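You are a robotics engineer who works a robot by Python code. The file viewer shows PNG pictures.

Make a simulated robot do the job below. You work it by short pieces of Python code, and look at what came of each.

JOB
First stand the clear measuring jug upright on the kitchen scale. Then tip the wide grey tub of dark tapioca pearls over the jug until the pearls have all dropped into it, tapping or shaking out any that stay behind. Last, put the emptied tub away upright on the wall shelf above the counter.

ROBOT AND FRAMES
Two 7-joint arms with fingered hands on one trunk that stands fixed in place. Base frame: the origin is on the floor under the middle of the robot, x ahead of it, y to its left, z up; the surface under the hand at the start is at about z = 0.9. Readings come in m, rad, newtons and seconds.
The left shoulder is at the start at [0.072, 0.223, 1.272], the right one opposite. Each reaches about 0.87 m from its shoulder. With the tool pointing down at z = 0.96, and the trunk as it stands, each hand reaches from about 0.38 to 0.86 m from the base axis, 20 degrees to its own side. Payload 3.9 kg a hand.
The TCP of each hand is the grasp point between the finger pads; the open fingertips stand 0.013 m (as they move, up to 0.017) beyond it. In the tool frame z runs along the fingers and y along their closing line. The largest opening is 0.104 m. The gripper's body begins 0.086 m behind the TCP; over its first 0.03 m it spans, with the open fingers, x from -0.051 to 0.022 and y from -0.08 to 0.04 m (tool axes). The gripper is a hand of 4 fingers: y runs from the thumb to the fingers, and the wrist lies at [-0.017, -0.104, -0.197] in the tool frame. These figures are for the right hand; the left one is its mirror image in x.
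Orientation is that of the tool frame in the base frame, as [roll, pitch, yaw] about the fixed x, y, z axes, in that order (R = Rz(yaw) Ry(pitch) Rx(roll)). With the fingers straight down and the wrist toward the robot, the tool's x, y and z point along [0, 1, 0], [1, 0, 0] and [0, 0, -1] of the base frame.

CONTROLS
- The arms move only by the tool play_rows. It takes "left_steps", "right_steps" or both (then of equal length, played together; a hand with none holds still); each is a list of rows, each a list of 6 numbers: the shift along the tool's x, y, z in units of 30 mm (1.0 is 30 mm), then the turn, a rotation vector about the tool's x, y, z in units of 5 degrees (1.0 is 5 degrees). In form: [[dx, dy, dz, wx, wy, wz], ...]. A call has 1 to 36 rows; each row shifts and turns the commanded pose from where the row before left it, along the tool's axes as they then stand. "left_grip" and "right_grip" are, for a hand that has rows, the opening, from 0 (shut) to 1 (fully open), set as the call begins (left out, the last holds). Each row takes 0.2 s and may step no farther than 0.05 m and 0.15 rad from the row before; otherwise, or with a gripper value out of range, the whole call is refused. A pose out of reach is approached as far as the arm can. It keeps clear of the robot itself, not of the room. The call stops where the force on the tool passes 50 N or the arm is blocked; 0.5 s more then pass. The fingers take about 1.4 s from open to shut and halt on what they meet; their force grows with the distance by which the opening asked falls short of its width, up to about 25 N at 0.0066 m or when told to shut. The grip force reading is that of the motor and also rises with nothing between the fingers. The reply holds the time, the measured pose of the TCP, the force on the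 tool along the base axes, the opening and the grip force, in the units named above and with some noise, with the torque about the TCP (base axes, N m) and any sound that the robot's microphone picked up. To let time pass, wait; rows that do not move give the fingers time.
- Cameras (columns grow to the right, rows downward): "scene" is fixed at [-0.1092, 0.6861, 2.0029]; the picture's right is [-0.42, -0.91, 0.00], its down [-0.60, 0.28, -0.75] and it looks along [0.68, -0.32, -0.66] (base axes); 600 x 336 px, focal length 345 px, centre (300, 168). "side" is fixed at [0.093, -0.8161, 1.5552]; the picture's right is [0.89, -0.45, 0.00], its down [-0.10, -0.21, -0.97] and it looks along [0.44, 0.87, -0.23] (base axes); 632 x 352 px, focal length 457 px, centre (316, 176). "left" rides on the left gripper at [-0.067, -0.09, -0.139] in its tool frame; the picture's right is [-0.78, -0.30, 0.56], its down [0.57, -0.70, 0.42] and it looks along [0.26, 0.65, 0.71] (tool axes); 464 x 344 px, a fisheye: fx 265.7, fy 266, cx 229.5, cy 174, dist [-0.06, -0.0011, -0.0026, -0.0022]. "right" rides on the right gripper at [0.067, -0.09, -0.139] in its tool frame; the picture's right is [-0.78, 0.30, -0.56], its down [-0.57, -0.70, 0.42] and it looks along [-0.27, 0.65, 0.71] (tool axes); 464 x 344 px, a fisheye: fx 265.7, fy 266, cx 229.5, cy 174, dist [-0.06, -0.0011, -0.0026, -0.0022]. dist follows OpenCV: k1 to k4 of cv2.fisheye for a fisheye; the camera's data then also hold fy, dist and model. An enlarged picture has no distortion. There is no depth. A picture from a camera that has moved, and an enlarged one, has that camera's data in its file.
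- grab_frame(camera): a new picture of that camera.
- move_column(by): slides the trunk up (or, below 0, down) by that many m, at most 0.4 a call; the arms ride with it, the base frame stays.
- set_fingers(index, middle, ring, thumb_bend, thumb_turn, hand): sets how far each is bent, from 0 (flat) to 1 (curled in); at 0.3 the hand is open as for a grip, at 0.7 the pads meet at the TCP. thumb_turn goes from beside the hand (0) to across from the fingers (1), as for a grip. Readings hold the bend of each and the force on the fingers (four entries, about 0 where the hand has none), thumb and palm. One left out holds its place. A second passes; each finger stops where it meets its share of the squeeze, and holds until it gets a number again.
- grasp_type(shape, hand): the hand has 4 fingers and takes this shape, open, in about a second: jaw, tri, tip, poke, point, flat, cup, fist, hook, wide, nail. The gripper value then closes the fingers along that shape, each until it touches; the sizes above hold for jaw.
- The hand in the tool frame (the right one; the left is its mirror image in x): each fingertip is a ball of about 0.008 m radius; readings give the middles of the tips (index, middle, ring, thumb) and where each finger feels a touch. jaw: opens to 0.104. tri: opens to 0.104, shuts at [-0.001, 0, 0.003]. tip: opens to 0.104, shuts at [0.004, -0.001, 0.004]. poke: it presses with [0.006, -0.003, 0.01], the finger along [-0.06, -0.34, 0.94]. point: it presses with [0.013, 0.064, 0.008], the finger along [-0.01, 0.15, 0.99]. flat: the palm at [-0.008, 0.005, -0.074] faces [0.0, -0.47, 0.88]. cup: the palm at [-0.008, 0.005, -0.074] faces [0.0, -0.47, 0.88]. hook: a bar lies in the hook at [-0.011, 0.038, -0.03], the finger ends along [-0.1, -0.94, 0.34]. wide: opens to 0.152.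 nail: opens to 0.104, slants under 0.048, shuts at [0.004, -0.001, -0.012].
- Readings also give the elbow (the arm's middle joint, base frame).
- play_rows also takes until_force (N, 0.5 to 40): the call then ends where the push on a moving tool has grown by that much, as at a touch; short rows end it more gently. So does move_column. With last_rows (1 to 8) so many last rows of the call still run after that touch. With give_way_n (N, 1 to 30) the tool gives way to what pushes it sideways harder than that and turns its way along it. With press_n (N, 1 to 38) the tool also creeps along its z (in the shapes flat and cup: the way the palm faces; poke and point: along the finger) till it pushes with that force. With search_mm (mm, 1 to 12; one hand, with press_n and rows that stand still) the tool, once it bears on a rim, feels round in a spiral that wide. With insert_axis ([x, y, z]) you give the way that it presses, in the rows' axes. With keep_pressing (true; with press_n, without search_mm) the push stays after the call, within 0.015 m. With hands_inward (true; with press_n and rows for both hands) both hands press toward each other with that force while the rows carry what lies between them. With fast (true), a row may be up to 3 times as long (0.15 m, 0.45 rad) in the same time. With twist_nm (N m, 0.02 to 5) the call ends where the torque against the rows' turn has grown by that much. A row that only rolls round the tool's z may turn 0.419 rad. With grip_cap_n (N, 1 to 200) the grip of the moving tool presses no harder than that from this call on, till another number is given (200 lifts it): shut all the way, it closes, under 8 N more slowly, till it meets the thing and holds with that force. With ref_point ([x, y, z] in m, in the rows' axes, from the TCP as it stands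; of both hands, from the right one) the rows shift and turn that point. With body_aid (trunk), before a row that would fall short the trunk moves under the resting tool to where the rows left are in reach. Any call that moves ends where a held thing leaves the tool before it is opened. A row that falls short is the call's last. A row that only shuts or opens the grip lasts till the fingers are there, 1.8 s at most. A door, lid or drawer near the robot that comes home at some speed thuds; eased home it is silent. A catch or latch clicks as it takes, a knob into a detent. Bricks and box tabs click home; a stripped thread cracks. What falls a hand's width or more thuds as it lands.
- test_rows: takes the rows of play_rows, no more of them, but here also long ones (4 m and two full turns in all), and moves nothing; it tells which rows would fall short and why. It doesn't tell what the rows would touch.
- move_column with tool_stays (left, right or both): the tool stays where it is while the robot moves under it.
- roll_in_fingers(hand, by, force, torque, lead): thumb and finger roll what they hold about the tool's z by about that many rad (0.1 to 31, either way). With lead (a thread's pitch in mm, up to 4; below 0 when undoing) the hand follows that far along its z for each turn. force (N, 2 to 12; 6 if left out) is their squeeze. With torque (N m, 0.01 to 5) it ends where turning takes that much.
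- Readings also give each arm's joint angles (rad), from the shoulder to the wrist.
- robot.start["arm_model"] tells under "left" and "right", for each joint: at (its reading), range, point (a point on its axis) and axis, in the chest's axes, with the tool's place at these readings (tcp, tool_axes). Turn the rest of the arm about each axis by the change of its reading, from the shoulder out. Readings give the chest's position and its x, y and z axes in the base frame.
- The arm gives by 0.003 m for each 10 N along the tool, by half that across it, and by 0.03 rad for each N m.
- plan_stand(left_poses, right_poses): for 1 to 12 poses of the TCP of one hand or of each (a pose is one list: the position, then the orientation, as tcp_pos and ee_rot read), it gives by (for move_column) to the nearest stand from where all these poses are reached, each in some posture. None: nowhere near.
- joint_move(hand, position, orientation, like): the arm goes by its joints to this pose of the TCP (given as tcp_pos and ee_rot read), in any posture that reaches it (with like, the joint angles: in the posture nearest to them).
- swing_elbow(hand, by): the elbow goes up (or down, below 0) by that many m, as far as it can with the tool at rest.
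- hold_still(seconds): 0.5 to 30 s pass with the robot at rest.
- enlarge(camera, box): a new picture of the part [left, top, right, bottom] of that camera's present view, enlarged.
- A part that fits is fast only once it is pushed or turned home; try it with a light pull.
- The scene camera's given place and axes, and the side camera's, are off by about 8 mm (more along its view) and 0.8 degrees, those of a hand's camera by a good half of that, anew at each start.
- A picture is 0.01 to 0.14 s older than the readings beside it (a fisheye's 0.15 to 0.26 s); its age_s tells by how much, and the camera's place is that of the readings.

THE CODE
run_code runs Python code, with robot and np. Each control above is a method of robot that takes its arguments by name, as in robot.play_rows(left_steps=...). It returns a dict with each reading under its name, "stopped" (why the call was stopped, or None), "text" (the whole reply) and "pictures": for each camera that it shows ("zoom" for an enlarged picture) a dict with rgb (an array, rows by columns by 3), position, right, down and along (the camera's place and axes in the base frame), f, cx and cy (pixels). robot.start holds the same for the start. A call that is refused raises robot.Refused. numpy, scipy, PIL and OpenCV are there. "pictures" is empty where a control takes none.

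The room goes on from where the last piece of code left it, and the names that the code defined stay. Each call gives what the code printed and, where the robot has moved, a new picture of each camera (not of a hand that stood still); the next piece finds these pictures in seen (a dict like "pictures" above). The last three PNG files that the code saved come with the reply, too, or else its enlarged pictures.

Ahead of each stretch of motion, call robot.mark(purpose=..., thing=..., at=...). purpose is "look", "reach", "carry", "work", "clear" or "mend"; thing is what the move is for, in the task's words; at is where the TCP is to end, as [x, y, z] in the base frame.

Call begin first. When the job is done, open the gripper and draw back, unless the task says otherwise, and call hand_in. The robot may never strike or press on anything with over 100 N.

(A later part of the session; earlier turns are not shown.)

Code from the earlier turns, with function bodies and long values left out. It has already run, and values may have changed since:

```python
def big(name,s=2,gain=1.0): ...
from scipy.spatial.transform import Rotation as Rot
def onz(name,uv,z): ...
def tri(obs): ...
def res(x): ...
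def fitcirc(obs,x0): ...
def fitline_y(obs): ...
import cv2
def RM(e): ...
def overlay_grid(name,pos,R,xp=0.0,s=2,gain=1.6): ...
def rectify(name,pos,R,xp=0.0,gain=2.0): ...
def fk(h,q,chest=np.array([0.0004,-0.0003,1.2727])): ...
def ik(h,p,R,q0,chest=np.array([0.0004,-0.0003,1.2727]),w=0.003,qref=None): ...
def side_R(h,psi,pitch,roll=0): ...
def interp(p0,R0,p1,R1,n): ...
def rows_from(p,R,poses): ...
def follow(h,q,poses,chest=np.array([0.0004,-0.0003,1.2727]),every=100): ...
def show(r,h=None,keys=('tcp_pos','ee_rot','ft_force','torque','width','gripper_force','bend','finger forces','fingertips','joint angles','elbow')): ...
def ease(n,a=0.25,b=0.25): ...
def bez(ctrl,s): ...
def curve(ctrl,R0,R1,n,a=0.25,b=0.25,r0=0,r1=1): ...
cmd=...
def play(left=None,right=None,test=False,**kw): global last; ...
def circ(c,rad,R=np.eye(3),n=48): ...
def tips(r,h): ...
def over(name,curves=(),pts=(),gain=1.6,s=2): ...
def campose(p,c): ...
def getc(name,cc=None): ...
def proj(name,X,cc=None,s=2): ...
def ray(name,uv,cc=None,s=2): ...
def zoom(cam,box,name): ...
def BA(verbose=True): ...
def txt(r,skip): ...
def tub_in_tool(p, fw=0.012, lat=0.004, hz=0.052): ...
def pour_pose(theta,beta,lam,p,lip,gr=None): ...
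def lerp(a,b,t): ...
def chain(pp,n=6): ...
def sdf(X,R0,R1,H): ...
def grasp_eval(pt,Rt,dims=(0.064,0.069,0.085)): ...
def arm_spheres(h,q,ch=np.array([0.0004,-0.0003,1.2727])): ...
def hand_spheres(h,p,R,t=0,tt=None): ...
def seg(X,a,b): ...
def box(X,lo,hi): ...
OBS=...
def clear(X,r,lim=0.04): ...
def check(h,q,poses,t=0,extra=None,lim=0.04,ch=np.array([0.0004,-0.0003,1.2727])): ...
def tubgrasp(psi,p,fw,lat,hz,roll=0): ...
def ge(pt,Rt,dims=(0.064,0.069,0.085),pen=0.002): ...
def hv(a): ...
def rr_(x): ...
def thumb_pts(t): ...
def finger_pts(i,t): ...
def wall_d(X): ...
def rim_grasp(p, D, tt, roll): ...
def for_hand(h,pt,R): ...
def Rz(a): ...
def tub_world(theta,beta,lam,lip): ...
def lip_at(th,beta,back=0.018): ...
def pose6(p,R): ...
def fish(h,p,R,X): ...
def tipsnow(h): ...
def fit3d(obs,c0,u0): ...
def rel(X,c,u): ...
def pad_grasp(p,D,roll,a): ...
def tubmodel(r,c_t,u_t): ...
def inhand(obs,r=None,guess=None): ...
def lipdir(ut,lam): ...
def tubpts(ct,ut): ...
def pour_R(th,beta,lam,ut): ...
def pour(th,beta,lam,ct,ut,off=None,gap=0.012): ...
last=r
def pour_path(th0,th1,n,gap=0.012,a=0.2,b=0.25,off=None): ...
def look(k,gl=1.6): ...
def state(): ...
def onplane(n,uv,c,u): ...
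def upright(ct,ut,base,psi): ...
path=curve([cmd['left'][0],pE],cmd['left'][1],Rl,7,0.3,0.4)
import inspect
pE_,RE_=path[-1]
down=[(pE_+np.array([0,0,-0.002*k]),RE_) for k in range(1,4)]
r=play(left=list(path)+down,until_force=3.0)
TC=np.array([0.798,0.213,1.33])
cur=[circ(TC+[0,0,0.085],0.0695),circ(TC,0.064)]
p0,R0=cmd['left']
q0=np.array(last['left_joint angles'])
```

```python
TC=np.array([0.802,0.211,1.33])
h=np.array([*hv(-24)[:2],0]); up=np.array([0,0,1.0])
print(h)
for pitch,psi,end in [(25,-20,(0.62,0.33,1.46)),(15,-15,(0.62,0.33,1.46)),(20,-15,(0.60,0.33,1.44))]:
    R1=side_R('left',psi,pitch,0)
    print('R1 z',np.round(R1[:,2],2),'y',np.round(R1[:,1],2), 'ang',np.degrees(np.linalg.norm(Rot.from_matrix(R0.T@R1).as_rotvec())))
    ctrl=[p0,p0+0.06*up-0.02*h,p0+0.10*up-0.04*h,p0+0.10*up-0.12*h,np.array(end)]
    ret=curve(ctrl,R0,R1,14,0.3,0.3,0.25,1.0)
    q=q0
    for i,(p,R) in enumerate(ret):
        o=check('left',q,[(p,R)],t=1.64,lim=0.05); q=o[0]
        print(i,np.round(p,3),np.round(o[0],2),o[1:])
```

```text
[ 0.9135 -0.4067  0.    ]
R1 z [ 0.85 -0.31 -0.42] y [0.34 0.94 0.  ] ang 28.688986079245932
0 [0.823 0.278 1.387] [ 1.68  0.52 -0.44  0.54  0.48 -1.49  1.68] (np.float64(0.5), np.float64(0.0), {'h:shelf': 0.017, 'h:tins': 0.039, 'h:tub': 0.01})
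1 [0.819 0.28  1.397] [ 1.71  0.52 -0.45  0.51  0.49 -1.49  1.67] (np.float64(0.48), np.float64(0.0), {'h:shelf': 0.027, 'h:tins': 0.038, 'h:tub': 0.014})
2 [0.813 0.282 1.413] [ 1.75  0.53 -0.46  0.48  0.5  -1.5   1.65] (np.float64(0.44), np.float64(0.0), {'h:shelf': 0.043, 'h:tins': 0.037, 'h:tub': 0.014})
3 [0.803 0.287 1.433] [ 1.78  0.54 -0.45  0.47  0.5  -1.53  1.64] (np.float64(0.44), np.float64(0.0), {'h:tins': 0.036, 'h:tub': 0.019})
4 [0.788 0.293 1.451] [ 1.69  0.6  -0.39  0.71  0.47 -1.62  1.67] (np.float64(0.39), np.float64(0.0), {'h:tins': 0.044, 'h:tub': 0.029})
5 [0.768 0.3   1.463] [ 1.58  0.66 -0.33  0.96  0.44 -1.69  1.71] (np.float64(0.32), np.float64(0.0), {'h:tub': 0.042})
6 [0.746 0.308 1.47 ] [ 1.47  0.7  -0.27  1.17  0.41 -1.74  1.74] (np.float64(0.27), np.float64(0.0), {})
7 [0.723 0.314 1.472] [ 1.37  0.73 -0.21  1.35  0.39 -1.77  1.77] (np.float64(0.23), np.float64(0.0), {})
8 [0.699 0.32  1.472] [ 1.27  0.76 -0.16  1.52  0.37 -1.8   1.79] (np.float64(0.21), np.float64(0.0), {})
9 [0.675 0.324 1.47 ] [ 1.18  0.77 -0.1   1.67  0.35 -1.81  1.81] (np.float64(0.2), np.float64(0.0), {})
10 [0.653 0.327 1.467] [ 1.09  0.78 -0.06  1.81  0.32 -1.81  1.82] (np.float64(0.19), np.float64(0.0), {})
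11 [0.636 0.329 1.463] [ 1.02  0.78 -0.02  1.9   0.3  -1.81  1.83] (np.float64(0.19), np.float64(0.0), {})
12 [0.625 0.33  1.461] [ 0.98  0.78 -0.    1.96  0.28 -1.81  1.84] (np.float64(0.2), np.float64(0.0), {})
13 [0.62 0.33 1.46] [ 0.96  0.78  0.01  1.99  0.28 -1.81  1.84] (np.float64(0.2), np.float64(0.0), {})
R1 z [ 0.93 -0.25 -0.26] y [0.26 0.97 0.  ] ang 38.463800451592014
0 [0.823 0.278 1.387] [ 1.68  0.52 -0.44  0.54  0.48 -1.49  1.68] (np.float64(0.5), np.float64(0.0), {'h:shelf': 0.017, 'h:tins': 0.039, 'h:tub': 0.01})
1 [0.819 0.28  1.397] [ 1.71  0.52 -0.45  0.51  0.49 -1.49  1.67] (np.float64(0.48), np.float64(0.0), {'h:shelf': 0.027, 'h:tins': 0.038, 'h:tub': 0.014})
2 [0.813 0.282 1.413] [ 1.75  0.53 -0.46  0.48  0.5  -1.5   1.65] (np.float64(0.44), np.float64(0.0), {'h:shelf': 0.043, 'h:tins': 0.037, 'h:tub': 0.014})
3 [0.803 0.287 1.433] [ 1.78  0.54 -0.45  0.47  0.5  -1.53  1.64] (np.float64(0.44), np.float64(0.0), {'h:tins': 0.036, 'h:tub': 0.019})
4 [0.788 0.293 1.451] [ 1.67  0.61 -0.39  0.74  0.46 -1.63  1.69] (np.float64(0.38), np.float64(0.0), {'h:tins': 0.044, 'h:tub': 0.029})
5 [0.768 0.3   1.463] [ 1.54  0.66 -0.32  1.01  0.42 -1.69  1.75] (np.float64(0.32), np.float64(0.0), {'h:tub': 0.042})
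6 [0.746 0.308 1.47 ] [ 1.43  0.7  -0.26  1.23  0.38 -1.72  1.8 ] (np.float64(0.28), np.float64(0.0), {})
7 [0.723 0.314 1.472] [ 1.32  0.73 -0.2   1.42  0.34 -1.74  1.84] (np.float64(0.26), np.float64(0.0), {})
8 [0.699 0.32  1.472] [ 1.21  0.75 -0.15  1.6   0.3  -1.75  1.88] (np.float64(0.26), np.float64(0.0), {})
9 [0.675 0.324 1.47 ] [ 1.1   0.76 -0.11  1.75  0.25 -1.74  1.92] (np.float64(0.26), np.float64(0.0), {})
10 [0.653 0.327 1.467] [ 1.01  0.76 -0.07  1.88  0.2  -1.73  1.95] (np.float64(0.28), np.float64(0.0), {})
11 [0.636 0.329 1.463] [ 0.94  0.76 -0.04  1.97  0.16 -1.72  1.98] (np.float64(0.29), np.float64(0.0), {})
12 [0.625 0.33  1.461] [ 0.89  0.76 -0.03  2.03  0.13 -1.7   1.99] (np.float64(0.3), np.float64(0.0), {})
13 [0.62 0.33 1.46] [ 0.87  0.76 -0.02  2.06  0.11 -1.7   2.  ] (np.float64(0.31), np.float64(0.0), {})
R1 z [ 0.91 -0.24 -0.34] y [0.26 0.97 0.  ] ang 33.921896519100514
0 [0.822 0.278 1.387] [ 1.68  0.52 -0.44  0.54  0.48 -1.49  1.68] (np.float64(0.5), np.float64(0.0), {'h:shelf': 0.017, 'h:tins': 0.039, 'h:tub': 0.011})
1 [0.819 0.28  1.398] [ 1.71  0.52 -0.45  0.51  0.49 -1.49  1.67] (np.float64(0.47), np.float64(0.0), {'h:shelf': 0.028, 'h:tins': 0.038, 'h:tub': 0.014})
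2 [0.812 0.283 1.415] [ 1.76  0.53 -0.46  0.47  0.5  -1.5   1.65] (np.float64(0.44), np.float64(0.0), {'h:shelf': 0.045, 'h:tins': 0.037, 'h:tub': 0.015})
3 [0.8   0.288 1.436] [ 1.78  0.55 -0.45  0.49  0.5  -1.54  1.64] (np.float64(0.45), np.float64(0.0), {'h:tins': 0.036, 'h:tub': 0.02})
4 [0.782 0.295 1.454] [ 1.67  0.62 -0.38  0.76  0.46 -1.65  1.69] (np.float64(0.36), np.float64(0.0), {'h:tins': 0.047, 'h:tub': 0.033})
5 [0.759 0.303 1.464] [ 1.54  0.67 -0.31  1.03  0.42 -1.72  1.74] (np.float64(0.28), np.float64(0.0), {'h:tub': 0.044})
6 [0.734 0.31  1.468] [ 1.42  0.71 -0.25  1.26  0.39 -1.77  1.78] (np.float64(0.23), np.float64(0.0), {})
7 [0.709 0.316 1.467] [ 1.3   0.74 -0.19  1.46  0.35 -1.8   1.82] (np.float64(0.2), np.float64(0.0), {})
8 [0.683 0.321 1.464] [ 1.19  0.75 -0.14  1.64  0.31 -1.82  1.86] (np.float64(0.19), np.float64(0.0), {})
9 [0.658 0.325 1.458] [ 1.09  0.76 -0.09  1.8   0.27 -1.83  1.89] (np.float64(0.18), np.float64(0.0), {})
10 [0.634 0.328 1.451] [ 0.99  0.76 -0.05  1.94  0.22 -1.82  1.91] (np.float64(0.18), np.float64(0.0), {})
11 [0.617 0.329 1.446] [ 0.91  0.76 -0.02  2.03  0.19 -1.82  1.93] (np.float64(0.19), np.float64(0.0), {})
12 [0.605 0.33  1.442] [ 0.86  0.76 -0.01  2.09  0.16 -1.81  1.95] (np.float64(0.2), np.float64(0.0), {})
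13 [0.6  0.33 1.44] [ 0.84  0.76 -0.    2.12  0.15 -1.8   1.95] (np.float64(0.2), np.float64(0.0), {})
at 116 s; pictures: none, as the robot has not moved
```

```python
R1=side_R('left',-17,18,0)
ctrl=[p0,p0+0.065*up-0.015*h,p0+0.105*up-0.035*h,p0+0.10*up-0.12*h,np.array((0.62,0.33,1.46))]
ret=curve(ctrl,R0,R1,13,0.3,0.3,0.25,1.0)
q=q0
for i,(p,R) in enumerate(ret[:8]):
    o=check('left',q,[(p,R)],t=1.0,lim=0.05); o2=check('left',q,[(p,R)],t=1.3,lim=0.05); q=o[0]
    print(i,np.round(p,3),o[3],o2[3])
print('right',check('right',np.array(last['right_joint angles']),[(np.array(last['right_tcp_pos']),RM(last['right_ee_rot']))],t=0,lim=0.08))
robot.mark(purpose='clear',thing='emptied tub',at=[0.62,0.33,1.46])
r=play(left=[(p0,R0)]*3,left_grip=0.36)
txt(r,'right')
zoom('side',[330,100,430,175],'d1'); over('d1',[circ(TC+[0,0,0.085],0.0695)],[],1.3)
```

```text
0 [0.823 0.278 1.388] {'h:shelf': 0.009, 'h:tins': 0.026, 'h:tub': 0.022} {'h:shelf': 0.012, 'h:tins': 0.033, 'h:tub': 0.018}
1 [0.82 0.28 1.4 ] {'h:shelf': 0.021, 'h:tins': 0.025, 'h:tub': 0.03} {'h:shelf': 0.025, 'h:tins': 0.032, 'h:tub': 0.025}
2 [0.814 0.282 1.419] {'h:shelf': 0.04, 'h:tins': 0.023, 'h:tub': 0.042} {'h:shelf': 0.044, 'h:tins': 0.03, 'h:tub': 0.032}
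3 [0.802 0.287 1.442] {'h:tins': 0.022, 'h:tub': 0.048} {'h:tins': 0.031, 'h:tub': 0.036}
4 [0.784 0.294 1.459] {'h:tins': 0.025} {'h:tins': 0.038, 'h:tub': 0.045}
5 [0.761 0.303 1.47 ] {'h:tins': 0.038} {'h:tins': 0.05}
6 [0.735 0.31  1.474] {} {}
7 [0.71  0.317 1.474] {} {}
right (array([ 0.209 ,  0.9579, -0.5545,  2.3418, -0.1859, -1.0848,  2.5156]), np.float64(0.17), np.float64(0.0), {})
left 3 rows, max step 0.000 m 0.000 rad
left pos err [ 0.0002 -0.0001 -0.0002] rot err [-0.0049 -0.0014  0.0003]
time: 117.9
left_tcp_pos: [0.8243, 0.2775, 1.3814]
left_ee_rot: [-2.815, 0.674, 3.013]
left_ft_force: [0.2, 0.2, 0.1]
left_mean force: [-0.06, -0.15, 0.25]
left_torque: [0.0, -0.01, -0.01]
left_width: 0.0377
left_gripper_force: 0.1
left_shape: jaw
left_bend: [0.56, 0.56, 0.56, 0.55, 1.0]
left_finger forces: [0.0, 0.0, 0.0, 0.1, 0.0, 0.0]
left_fingertips: [[-0.0095, 0.0261, 0.0039], [0.011, 0.027, 0.004], [0.0325, 0.0271, 0.0007], [-0.0003, -0.0283, 0.003]]
left_joint angles: [1.658, 0.524, -0.433, 0.569, 0.475, -1.492, 1.693]
left_elbow: [0.3713, 0.2488, 1.3587]
left joints allow a turn about the tool's z of: [2.094, 0.0]
chest position: [0.0002, 0.0006, 1.2729]
at 118 s; pictures: scene, left, side, d1.png
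```

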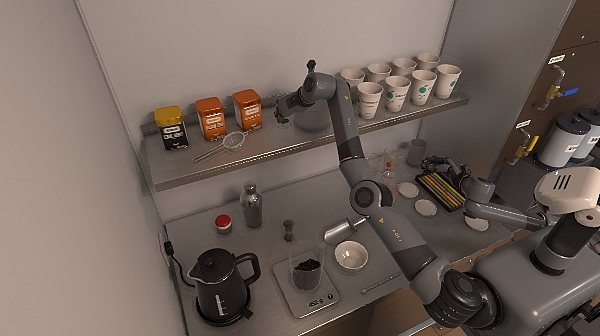

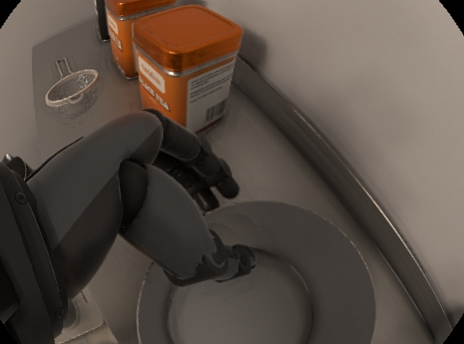

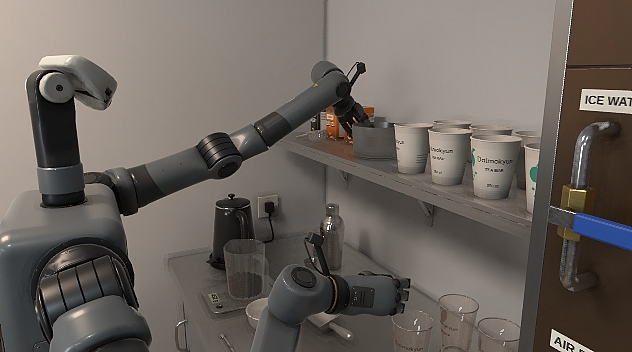

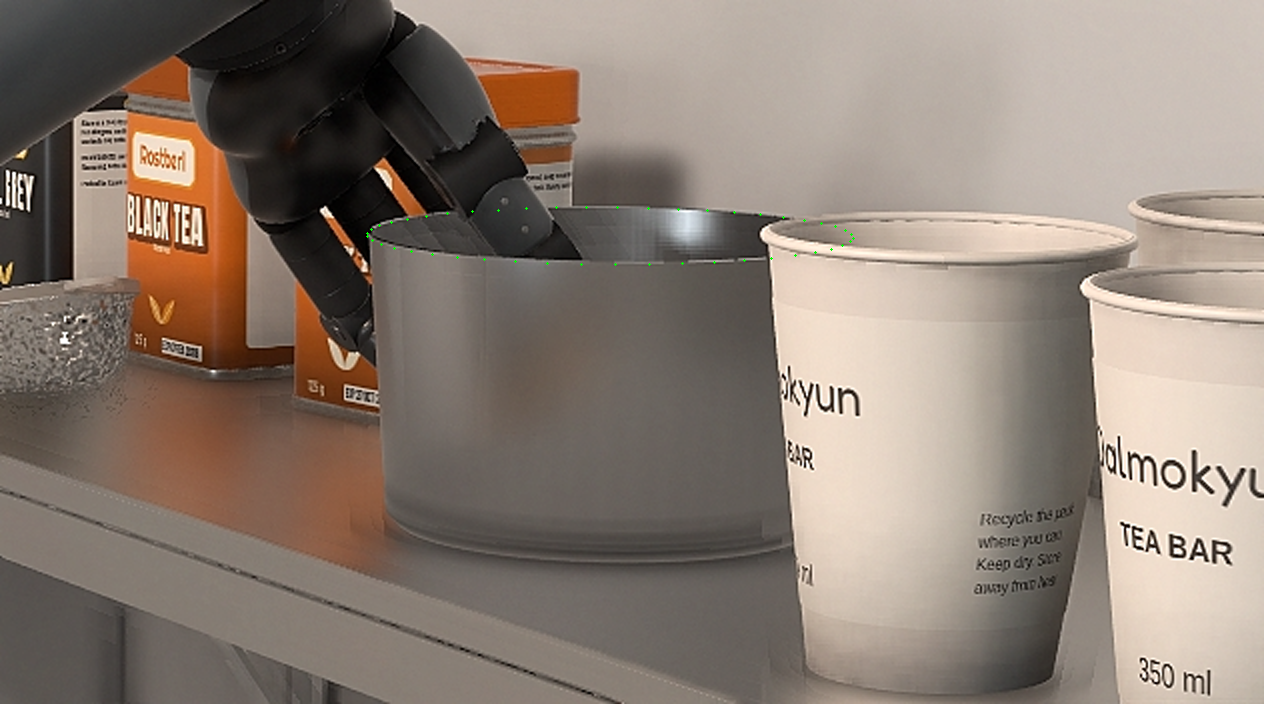

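```python
pr=np.array(last['right_tcp_pos']); Rr=RM(last['right_ee_rot'])
cmd['right']=(pr,Rr)
t=play(left=ret,test=True)
if 'every row is in reach' in t['text']:
    robot.mark(purpose='clear',thing='emptied tub',at=[0.62,0.33,1.46])
    r=play(left=ret,right=[(pr,Rr)]*len(ret),left_grip=0.85,right_grip=1.0)
    print(r['text'])
    zoom('scene',[140,40,470,200],'s1'); over('s1',[],[],1.3)
    zoom('scene',[200,170,440,336],'s2'); over('s2',[],[],1.4)
    zoom('side',[290,80,450,185],'d1'); over('d1',[],[],1.3)
```

```text
left 13 rows, max step 0.027 m 0.083 rad
every row is in reach
left fingertips at the last pose, as now bent (base frame): [[0.633, 0.354, 1.466], [0.628, 0.356, 1.447], [0.618, 0.359, 1.428], [0.614, 0.303, 1.458]]
left 13 rows, max step 0.027 m 0.083 rad
right 13 rows, max step 0.000 m 0.000 rad
left pos err [ 0.0003  0.0017 -0.0003] rot err [-0.0053 -0.0019 -0.0028]
right pos err [-0.0001  0.0002  0.0001] rot err [0. 0. 0.]
time: 121.0
left_tcp_pos: [0.6203, 0.3317, 1.4597]
left_ee_rot: [-3.127, 1.26, 2.856]
left_ft_force: [0.0, 0.1, 0.1]
left_torque: [0.01, 0.02, -0.02]
left_width: 0.0884
left_gripper_force: 0.0
left_shape: jaw
left_bend: [0.36, 0.36, 0.36, 0.37, 0.99]
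left_finger forces: [0.0, 0.0, 0.0, 0.0, 0.0, 0.1]
left_fingertips: [[-0.0125, 0.0523, 0.0034], [0.0108, 0.0521, 0.0037], [0.0337, 0.0517, -0.0003], [0.0006, -0.0535, 0.0034]]
left_joint angles: [0.909, 0.689, 0.028, 2.028, 0.117, -1.735, 1.885]
left_elbow: [0.3166, 0.3672, 1.1779]
right_tcp_pos: [0.5802, -0.1593, 1.158]
right_ee_rot: [-3.141, -1.216, 0.696]
right_ft_force: [-0.2, 0.2, 0.4]
right_torque: [-0.01, 0.02, 0.01]
right_width: 0.152
right_gripper_force: 0.0
right_shape: wide
right_bend: [0.14, 0.16, 0.13, 0.0, 0.96]
right_finger forces: [0.0, 0.0, 0.1, 0.1, 0.0, 0.1]
right_fingertips: [[0.0144, 0.0826, -0.0144], [-0.011, 0.0841, -0.0129], [-0.0369, 0.0834, -0.0171], [-0.0005, -0.084, -0.0147]]
right_joint angles: [0.211, 0.958, -0.553, 2.344, -0.185, -1.086, 2.515]
right_elbow: [0.1485, -0.4458, 1.1011]
left joints allow a turn about the tool's z of: [6.283, -0.349]
right joints allow a turn about the tool's z of: [1.396, -0.873]
trunk travel left (down, up): [-0.726, 0.214]
chest position: [0.0001, -0.0004, 1.2707]
chest axes: [[1.0, 0.0, -0.0002], [0.0, 1.0, -0.0002], [0.0002, 0.0002, 1.0]]
at 121 s; pictures: scene, right, left, side, s1.png, s2.png, d1.png
```

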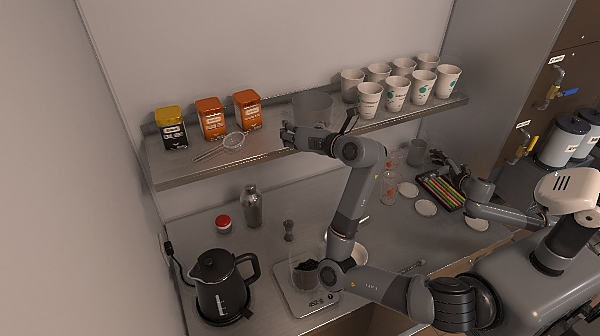

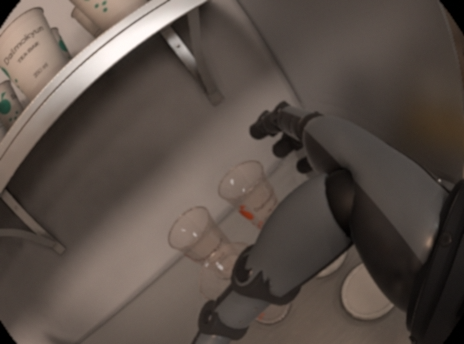

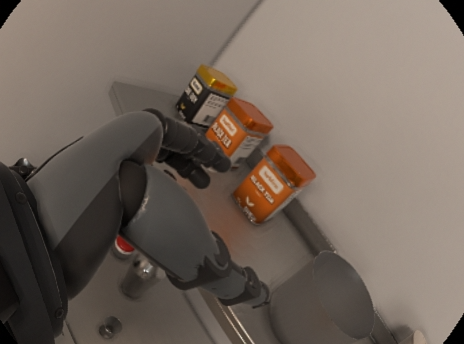

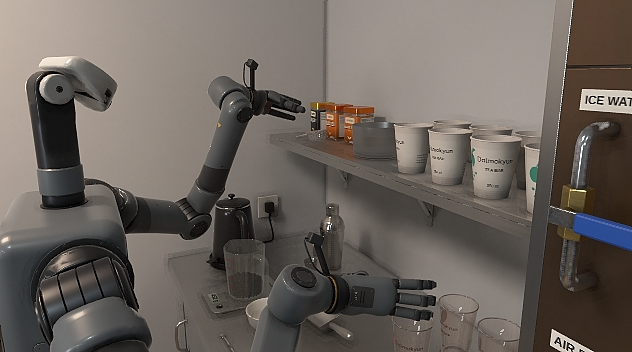

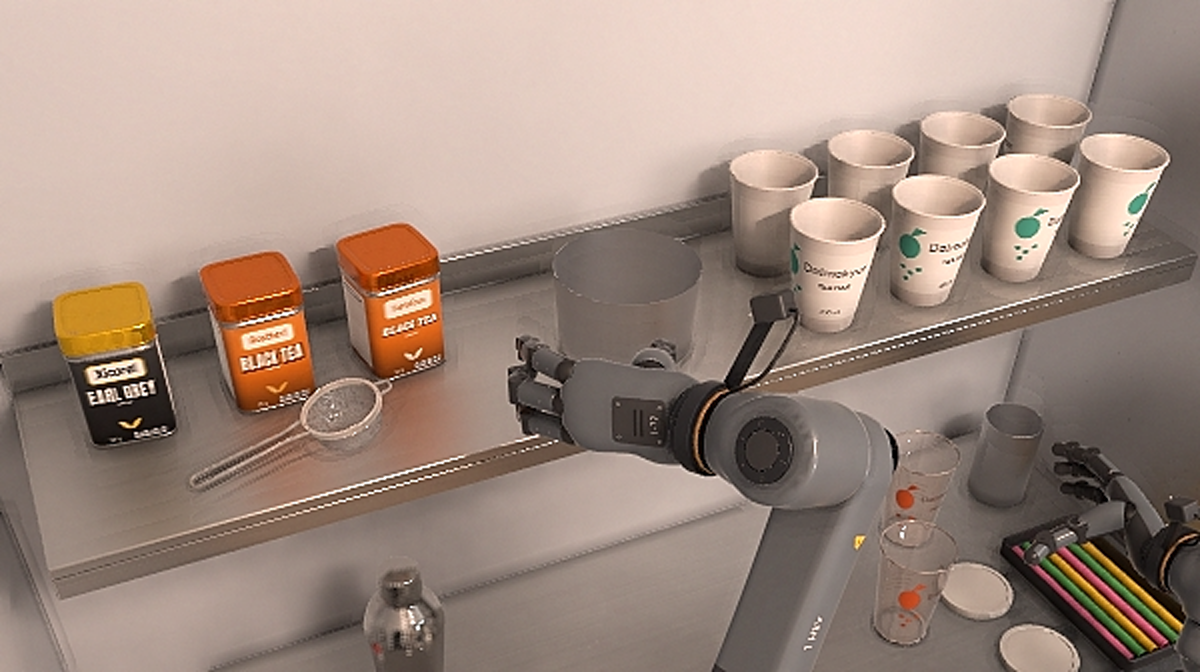

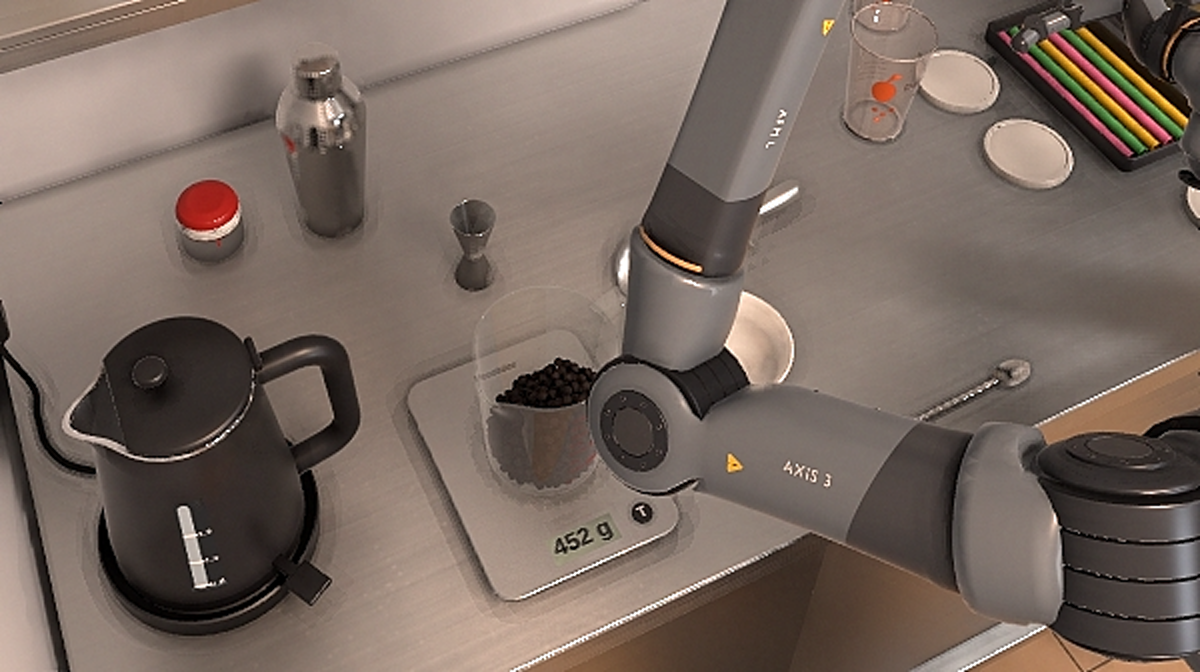

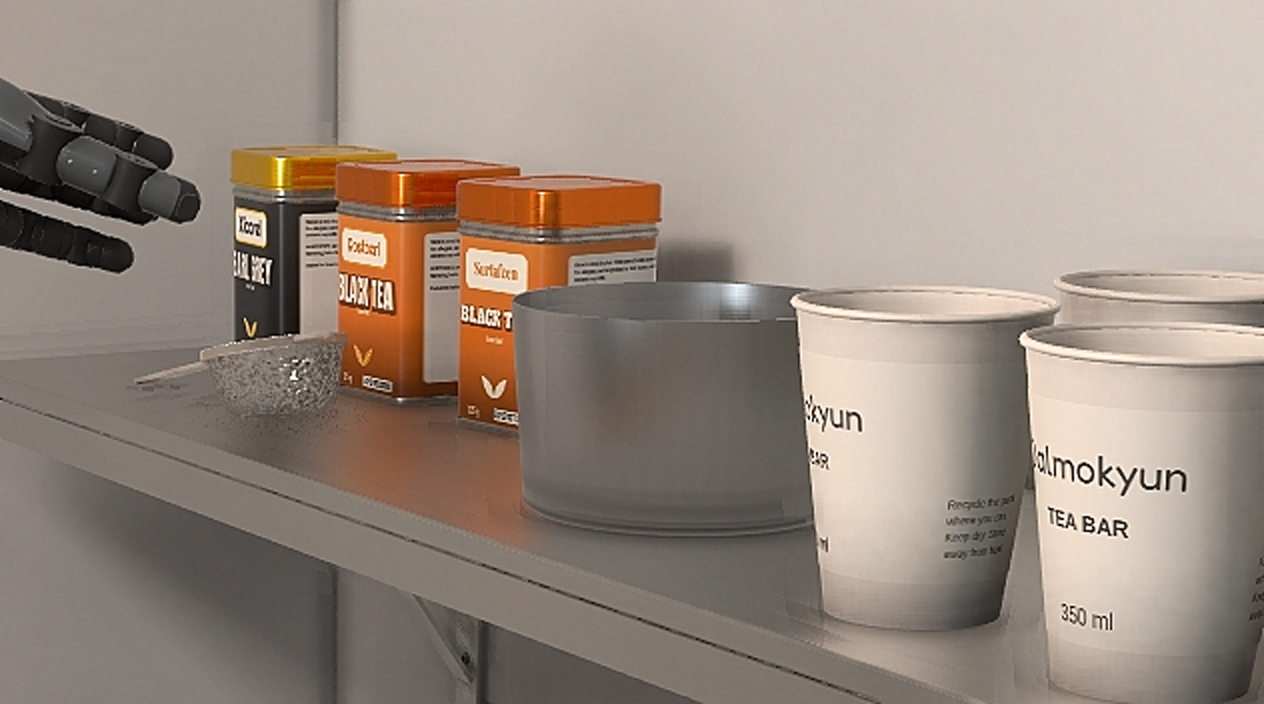

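```python
from PIL import Image
for cam in ['scene','side']:
    a=robot.start['pictures'][cam]['rgb']; b=seen[cam]['rgb']
    im=np.vstack([a,b]).astype(float)*1.25
    im=cv2.resize(np.clip(im,0,255).astype(np.uint8),None,fx=2,fy=2,interpolation=cv2.INTER_CUBIC)
    Image.fromarray(im).save(f'cmp_{cam}.png')
```

```text
at 121 s; pictures: cmp_scene.png, cmp_side.png
```

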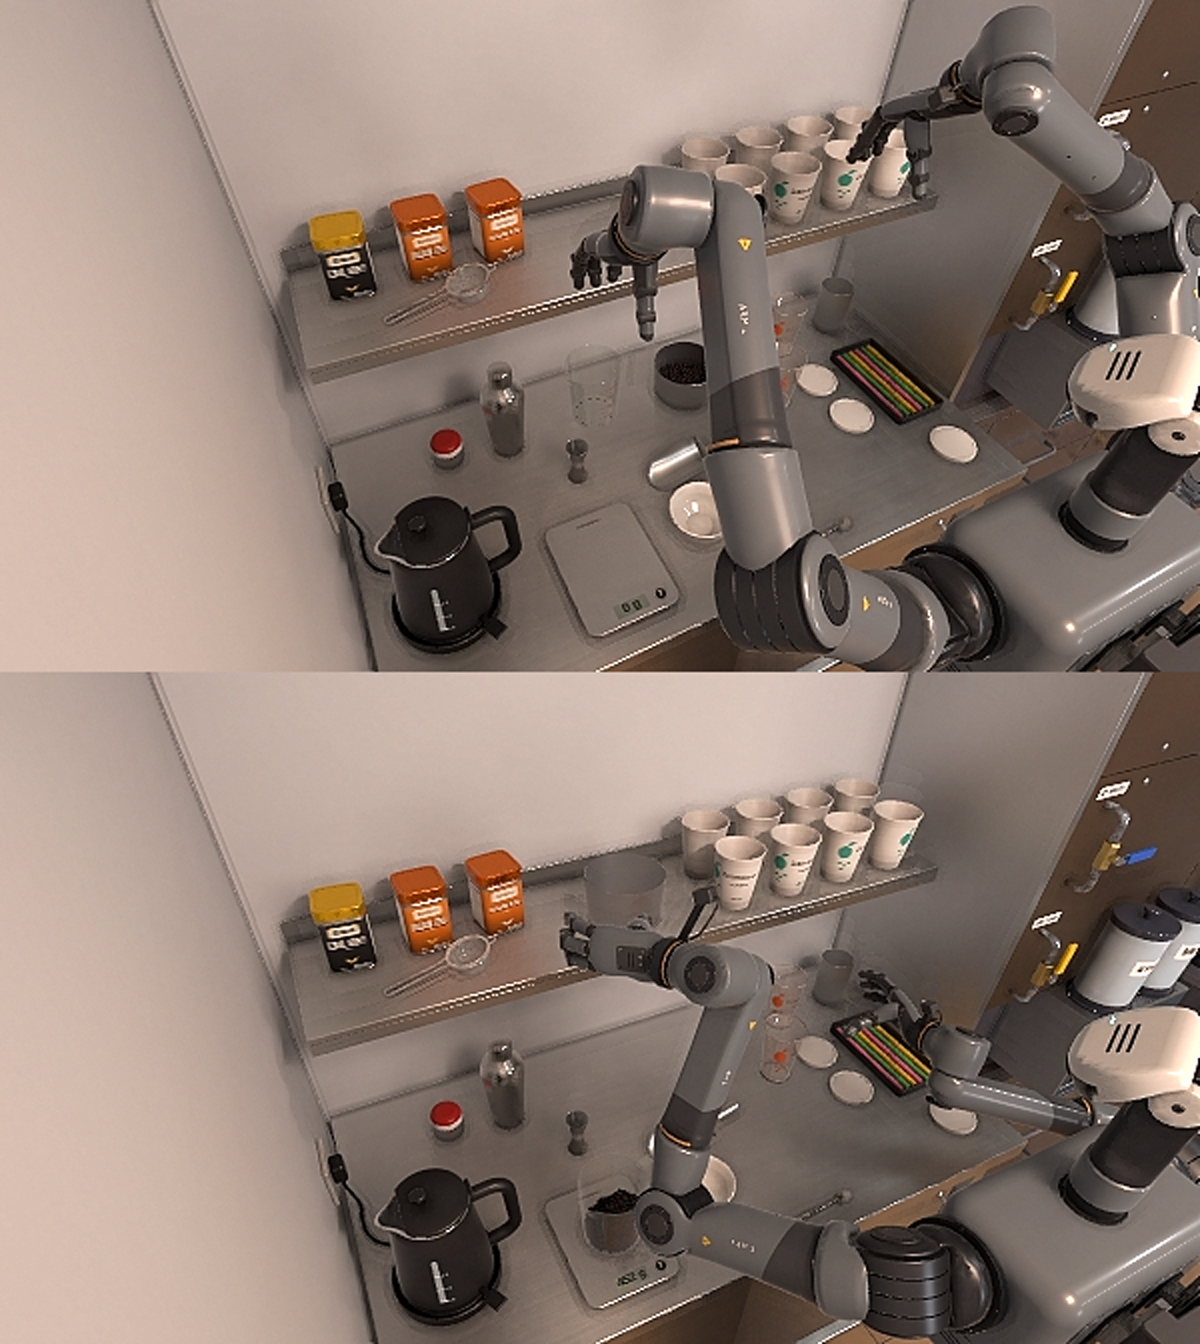

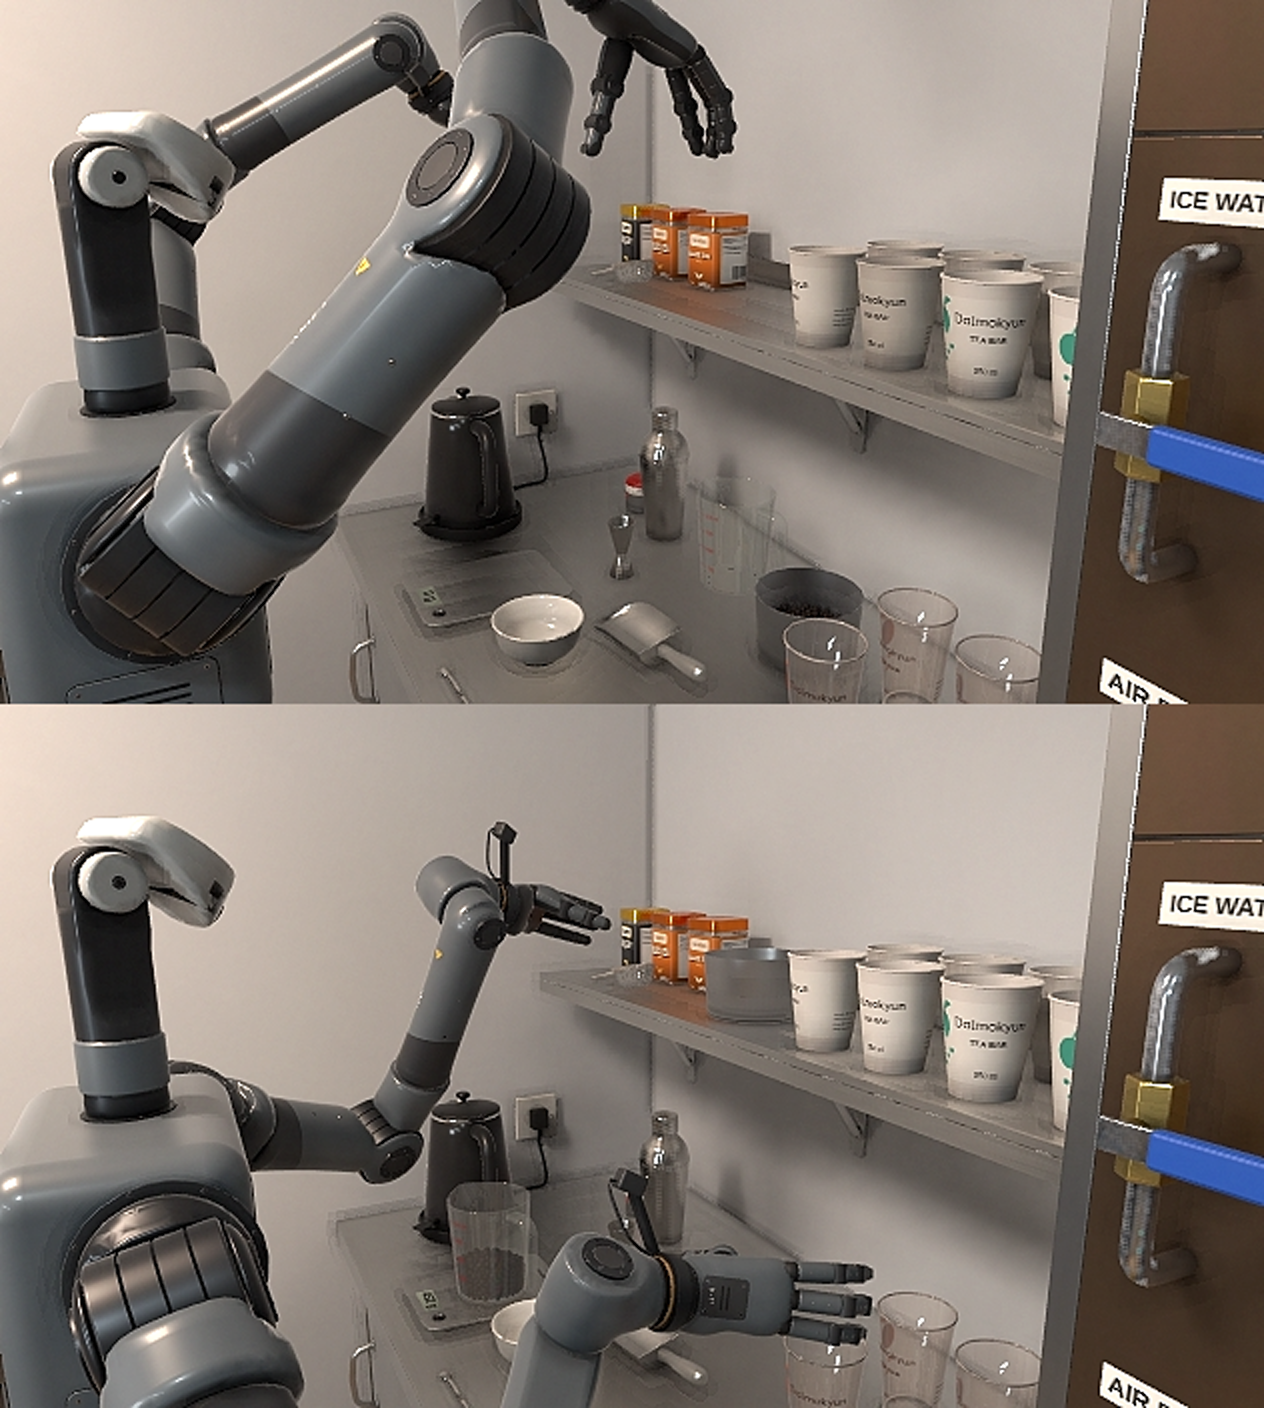

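Request:
hand_in()

```text
Handed in.
```

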